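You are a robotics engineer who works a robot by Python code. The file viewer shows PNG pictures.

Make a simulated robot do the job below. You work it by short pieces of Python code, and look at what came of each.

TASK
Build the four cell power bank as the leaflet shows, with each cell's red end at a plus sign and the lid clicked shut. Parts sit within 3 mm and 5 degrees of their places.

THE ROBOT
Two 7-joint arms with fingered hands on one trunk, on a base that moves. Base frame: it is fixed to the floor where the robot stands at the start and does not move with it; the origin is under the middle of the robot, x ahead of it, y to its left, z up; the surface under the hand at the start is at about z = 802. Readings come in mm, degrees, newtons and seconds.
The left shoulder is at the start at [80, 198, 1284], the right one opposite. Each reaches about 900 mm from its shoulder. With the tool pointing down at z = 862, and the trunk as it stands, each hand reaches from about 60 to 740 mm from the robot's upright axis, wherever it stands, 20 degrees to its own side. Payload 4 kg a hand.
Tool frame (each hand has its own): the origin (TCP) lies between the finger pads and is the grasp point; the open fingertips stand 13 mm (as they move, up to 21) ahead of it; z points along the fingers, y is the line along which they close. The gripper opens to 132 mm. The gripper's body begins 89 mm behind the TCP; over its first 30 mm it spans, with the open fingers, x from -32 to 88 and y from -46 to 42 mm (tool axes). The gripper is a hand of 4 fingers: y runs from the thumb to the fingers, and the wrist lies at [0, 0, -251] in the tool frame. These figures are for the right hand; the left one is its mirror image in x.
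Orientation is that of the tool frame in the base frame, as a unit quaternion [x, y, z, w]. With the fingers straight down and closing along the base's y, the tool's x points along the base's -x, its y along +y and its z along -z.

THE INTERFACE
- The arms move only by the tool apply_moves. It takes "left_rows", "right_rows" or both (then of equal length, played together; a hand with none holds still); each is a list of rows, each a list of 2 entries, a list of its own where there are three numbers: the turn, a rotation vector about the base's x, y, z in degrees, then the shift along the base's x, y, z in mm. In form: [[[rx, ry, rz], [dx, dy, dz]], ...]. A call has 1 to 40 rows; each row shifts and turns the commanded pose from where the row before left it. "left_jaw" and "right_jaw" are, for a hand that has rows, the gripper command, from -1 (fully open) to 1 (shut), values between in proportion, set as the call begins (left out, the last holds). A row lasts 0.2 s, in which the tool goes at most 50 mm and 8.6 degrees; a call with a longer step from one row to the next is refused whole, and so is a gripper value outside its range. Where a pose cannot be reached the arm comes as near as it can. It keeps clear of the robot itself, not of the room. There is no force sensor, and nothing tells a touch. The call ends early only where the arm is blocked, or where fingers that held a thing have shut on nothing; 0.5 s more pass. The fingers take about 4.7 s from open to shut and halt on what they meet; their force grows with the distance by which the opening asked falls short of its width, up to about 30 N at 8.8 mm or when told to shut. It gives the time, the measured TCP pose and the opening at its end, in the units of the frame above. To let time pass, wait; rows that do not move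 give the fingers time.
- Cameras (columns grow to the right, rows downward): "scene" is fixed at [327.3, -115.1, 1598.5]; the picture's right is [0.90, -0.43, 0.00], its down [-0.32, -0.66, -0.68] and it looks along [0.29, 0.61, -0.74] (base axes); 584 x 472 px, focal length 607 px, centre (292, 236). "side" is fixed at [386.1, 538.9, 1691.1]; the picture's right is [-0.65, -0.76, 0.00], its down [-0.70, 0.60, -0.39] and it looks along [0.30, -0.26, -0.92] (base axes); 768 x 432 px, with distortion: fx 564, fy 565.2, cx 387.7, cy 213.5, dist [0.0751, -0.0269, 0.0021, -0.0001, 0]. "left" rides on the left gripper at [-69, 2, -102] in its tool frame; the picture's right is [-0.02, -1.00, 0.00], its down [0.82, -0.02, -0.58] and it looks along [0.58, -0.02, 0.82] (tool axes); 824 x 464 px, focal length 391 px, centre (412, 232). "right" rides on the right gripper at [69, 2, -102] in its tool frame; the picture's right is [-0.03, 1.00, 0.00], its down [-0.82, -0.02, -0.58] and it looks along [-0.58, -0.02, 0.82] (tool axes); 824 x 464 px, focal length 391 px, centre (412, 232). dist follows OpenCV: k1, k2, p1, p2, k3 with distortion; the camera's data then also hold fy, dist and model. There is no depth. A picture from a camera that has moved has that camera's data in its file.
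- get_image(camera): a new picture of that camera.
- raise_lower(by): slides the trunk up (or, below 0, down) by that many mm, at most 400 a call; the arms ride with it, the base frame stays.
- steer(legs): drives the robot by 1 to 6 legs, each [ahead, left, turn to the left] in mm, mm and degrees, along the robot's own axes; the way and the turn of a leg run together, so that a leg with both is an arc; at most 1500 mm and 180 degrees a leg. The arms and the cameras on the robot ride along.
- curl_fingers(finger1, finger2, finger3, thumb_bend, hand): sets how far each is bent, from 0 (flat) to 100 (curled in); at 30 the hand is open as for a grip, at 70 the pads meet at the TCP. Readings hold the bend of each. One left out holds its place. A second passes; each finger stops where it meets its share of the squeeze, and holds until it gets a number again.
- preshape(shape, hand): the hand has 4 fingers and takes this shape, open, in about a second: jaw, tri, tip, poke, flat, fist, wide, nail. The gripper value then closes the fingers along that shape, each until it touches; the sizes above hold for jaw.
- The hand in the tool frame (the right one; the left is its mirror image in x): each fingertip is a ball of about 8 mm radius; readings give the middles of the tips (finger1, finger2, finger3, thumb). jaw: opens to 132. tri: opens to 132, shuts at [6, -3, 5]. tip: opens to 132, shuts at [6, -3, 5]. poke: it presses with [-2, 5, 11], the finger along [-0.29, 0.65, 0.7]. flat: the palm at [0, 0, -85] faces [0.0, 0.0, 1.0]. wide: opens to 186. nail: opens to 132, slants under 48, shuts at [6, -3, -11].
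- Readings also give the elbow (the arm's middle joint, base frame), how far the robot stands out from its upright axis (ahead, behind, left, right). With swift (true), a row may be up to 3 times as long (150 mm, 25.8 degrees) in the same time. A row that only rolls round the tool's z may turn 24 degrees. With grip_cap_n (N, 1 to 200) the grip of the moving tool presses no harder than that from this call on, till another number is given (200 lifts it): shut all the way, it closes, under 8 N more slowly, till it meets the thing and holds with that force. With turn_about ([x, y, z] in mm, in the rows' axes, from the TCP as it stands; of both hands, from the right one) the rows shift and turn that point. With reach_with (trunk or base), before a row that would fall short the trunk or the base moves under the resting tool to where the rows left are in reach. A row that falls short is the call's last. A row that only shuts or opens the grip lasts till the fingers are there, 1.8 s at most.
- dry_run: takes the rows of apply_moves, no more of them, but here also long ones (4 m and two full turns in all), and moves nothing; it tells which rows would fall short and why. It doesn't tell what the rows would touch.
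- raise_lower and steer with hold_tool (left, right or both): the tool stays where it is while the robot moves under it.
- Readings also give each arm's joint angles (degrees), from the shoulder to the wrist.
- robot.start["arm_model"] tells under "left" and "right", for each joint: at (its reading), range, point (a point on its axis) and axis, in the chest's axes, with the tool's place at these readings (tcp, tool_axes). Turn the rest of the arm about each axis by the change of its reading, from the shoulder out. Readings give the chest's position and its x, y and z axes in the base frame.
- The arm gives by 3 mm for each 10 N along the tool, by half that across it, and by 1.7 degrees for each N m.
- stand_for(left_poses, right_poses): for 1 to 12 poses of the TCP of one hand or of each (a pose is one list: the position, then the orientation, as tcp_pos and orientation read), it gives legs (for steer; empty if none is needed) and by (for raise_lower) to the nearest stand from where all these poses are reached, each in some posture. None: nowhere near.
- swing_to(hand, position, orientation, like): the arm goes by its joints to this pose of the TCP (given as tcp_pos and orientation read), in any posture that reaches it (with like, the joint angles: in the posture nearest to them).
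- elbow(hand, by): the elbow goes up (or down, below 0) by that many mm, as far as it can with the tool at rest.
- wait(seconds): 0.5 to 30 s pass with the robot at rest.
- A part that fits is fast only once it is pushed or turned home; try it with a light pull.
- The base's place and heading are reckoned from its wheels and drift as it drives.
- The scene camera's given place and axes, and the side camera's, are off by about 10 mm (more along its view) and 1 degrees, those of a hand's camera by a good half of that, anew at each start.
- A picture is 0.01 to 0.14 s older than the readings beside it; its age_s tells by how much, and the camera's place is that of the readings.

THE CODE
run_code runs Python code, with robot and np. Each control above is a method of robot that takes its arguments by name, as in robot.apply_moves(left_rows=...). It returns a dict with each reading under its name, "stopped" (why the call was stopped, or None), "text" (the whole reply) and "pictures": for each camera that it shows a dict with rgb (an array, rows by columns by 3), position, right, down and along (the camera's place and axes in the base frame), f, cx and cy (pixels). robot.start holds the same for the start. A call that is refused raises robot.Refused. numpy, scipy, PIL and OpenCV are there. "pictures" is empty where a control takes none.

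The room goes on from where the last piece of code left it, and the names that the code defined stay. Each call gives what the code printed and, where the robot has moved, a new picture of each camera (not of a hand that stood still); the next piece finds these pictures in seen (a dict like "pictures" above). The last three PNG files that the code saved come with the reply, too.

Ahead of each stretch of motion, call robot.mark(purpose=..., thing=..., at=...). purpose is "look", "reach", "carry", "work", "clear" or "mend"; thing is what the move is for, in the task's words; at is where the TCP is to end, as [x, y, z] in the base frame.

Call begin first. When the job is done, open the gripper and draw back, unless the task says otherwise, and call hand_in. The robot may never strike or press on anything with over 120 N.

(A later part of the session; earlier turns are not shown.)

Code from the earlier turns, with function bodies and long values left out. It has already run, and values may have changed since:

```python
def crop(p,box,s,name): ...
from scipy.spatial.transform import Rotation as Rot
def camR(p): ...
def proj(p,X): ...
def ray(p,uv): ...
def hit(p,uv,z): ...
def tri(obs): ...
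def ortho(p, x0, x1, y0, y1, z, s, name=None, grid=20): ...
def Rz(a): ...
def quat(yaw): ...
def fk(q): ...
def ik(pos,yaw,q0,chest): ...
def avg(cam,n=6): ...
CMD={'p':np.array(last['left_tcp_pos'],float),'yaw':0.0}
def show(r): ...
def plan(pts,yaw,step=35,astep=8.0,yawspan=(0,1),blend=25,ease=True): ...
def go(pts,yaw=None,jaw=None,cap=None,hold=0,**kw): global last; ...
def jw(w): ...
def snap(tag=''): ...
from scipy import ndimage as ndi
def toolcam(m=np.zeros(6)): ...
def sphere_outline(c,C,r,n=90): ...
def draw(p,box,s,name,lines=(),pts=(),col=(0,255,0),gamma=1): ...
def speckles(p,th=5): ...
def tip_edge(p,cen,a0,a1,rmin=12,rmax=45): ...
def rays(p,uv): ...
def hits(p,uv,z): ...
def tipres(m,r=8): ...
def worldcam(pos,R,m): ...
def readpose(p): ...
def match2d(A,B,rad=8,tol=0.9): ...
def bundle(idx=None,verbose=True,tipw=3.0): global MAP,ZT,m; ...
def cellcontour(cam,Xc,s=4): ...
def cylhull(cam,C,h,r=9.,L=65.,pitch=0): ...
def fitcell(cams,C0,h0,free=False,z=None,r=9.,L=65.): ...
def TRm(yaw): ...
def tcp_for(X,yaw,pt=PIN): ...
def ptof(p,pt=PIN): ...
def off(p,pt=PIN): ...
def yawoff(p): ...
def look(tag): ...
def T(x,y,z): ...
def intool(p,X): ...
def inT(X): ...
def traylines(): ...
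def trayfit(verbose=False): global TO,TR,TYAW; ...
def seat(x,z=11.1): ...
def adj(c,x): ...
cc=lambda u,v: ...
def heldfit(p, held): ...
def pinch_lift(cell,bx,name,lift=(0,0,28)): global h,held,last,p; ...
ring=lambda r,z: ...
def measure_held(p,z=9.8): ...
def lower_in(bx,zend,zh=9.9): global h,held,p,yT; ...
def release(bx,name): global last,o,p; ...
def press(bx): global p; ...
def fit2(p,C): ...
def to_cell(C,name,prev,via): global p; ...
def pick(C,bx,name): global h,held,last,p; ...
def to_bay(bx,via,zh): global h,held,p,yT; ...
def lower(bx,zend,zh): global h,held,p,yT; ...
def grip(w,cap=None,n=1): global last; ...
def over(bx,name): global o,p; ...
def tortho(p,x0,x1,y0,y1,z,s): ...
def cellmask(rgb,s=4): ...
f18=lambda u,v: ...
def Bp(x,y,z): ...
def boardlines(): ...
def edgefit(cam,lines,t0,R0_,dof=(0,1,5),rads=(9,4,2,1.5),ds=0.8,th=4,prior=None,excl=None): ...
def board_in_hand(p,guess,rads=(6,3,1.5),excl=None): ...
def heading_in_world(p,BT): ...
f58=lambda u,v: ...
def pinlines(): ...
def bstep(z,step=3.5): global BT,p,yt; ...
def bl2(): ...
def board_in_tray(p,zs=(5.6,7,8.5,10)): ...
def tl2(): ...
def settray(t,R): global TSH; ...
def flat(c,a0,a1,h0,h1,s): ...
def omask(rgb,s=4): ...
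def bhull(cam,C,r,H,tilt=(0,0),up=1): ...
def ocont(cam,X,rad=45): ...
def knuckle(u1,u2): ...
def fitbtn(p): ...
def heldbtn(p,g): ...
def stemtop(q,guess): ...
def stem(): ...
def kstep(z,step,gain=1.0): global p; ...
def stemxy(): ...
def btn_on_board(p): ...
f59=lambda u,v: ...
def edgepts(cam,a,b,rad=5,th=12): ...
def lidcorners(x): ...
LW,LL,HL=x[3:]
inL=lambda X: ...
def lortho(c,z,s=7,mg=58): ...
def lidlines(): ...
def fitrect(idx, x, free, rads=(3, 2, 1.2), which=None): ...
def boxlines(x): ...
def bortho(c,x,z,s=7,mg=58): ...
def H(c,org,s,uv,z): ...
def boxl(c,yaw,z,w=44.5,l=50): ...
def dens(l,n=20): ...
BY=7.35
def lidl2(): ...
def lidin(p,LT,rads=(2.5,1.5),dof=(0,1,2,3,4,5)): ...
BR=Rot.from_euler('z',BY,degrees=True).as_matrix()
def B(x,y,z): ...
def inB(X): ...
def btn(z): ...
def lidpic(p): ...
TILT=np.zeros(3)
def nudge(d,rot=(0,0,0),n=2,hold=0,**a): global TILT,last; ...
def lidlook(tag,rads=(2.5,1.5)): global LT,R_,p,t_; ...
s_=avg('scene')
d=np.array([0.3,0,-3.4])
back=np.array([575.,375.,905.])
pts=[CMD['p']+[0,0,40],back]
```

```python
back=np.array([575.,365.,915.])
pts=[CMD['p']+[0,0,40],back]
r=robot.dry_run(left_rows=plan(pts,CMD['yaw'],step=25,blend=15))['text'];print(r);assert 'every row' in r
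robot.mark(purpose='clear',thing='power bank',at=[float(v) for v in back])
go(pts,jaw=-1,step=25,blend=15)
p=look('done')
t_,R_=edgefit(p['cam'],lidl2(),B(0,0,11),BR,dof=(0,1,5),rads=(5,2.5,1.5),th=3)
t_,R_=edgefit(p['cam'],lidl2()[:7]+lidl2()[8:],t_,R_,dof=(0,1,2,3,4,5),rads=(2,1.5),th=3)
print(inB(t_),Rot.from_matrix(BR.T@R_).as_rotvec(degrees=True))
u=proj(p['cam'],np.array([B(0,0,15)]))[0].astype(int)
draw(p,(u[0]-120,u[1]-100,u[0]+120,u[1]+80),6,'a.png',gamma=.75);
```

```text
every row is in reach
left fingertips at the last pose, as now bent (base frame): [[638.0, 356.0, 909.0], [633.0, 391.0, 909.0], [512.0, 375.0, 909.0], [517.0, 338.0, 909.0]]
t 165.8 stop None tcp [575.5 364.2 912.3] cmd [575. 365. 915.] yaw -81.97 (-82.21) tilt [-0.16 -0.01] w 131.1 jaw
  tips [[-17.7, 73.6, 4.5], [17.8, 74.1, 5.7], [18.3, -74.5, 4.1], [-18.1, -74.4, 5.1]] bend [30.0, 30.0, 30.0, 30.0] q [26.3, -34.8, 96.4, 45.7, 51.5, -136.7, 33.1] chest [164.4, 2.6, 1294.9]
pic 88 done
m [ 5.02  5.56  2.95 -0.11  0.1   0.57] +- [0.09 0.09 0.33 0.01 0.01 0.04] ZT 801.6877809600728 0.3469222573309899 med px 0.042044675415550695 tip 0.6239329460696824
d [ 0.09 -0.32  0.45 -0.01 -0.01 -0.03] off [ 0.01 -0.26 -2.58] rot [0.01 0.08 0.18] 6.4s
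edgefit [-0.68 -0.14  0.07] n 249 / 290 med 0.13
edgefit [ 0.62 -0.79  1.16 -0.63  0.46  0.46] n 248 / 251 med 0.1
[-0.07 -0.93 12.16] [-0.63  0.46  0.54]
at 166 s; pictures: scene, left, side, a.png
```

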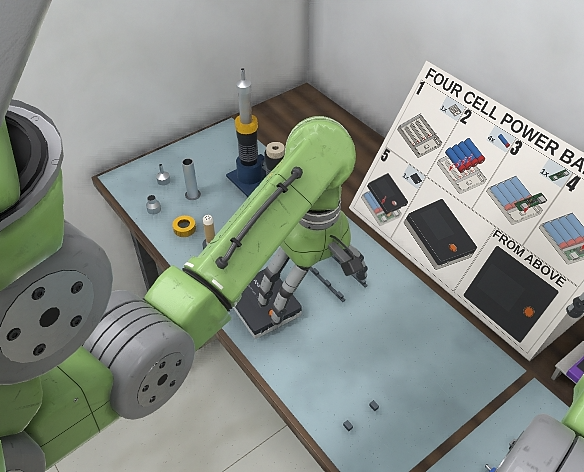

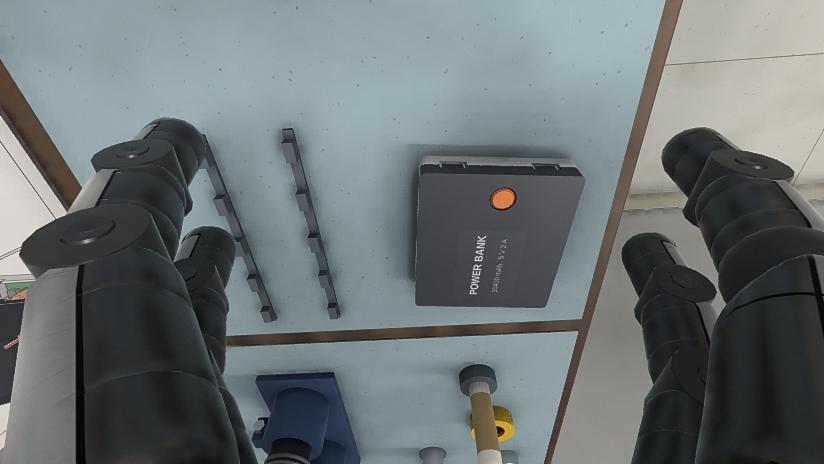

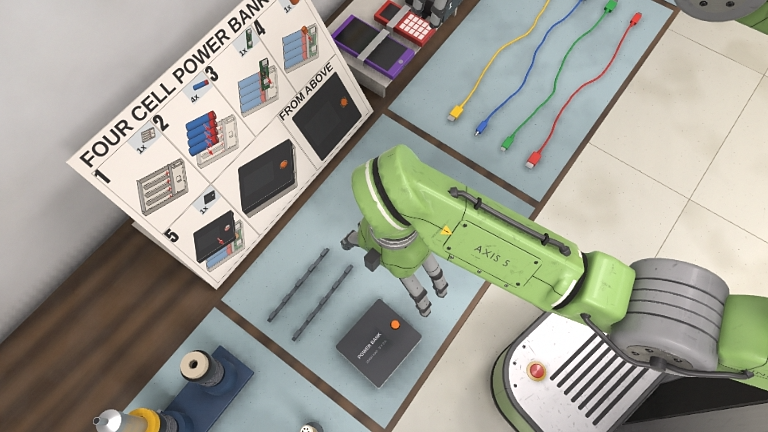

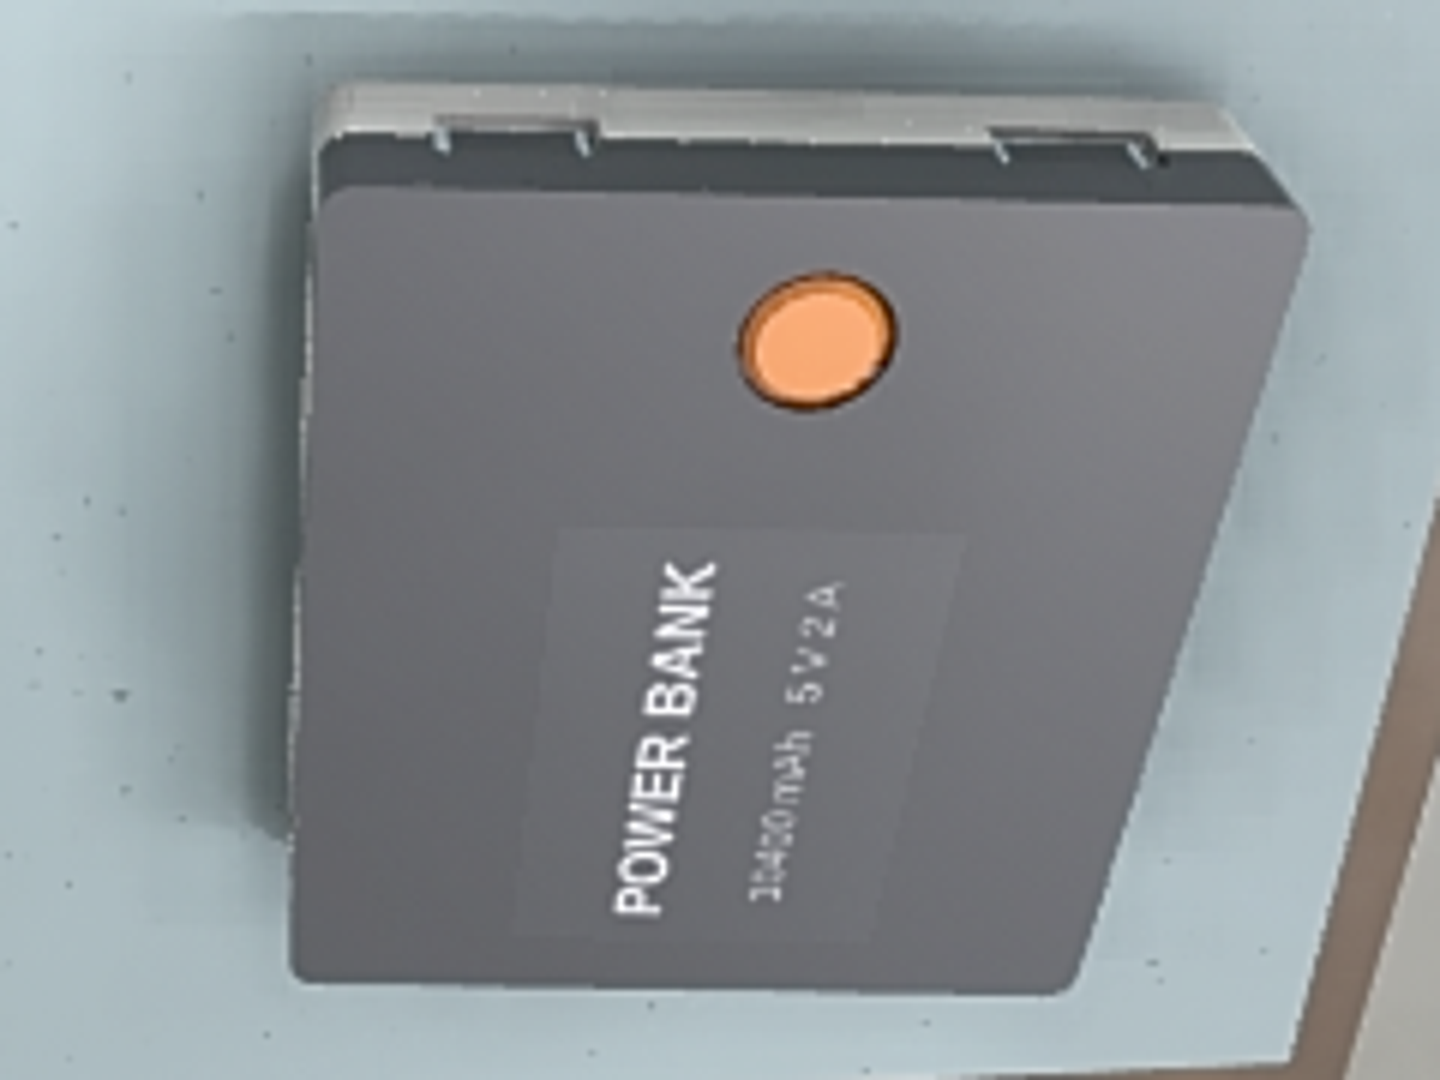

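```python
c=p['cam'];g=np.asarray(p['rgb'],float).mean(2)
for x in (-40,-12,-6,0,6,12,39):
    zs=np.arange(-5,28,.05);V=0
    for dx in np.linspace(-1.5,1.5,7):
        uv=proj(c,np.array([B(x-0.68+dx,-50.14,z) for z in zs]));V=V+ndi.map_coordinates(g,[uv[:,1]-.5,uv[:,0]-.5],order=3)/7
    G=np.abs(np.gradient(ndi.gaussian_filter1d(V,8)))
    print(x,[round(float(zs[m][G[m].argmax()]),2) for m in ((zs<3),(zs>8)&(zs<14),(zs>19))])
w,l=LW/2,LL/2
L=lidl2()[:3]+lidl2()[6:]+[np.array([(-w+4,-l,HL),(w-4,-l,HL)])]
t_,R_=edgefit(c,L,B(-0.68,-0.14,11),BR,dof=(0,1,2,5),rads=(1.5,1.2),th=3);print(inB(t_))
draw(p,(u[0]-120,u[1]-100,u[0]+120,u[1]+80),6,'a.png',[proj(c,dens(boxl(B(-.68,-.14,0),BY+.07,z))) for z in (0,11,22.14)],gamma=.75);
```

```text
-40 [-0.15, 10.45, 21.55]
-12 [-0.0, 10.75, 21.6]
-6 [-0.5, 11.0, 21.85]
0 [-0.5, 11.3, 22.1]
6 [-0.15, 10.65, 22.3]
12 [0.15, 10.9, 21.8]
39 [0.25, 11.05, 21.95]
edgefit [-0.06 -0.05  0.01  0.14] n 307 / 332 med 0.1
[-0.74 -0.19 11.01]
at 166 s; pictures: a.png
```

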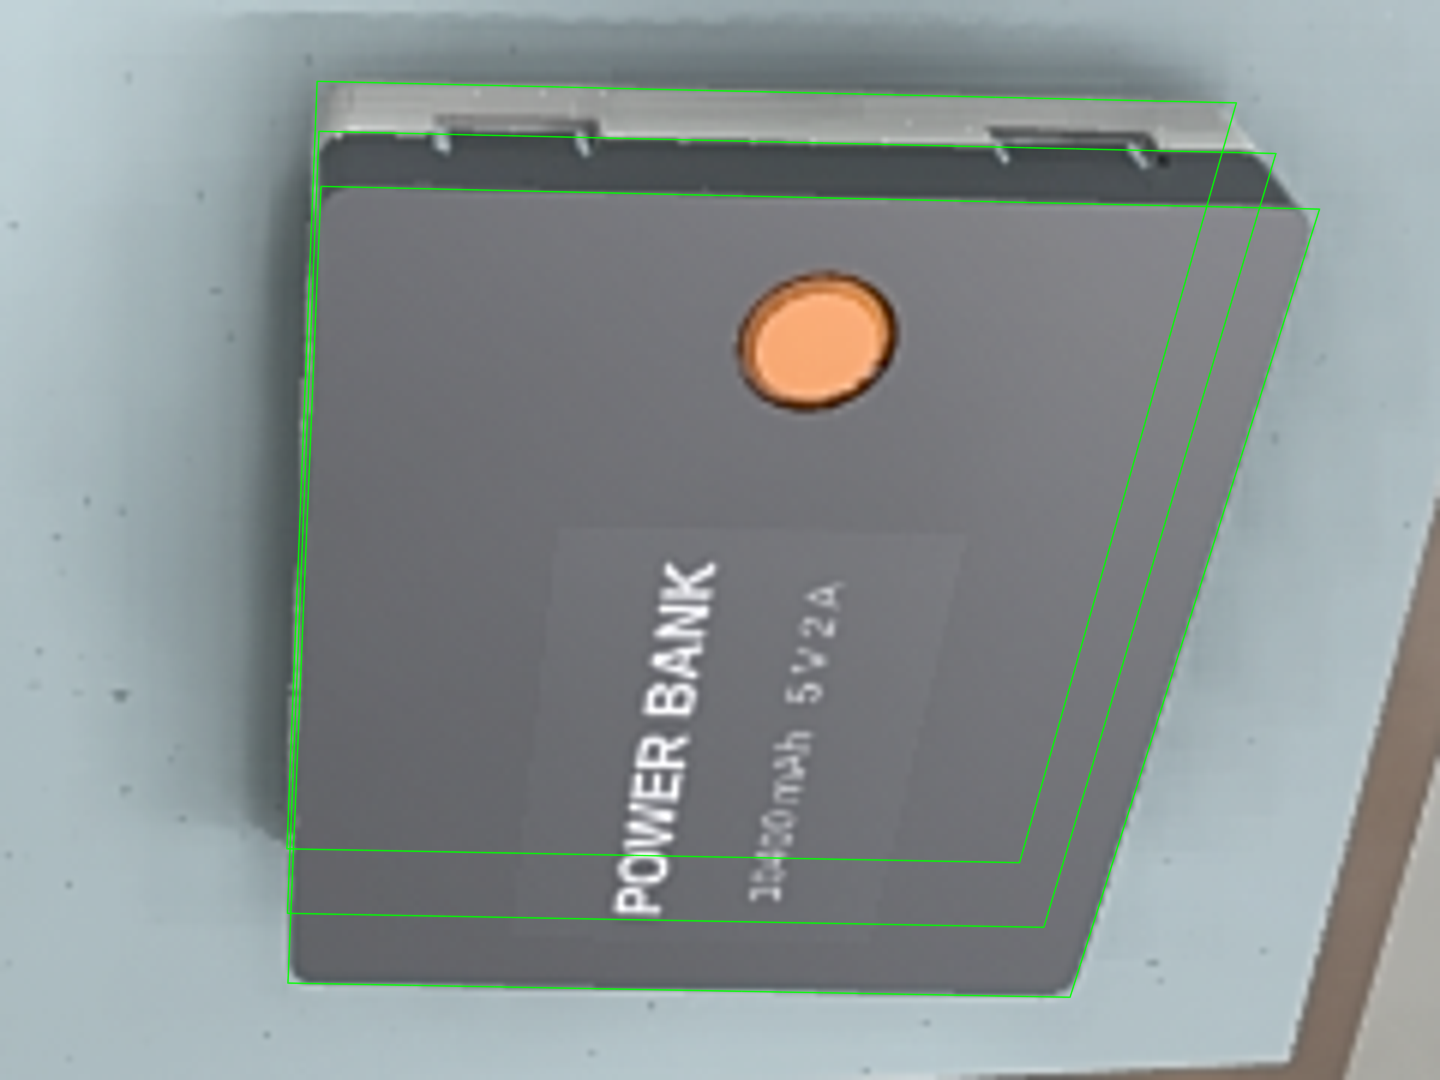

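Request:
hand_in()

```text
Handed in.
```

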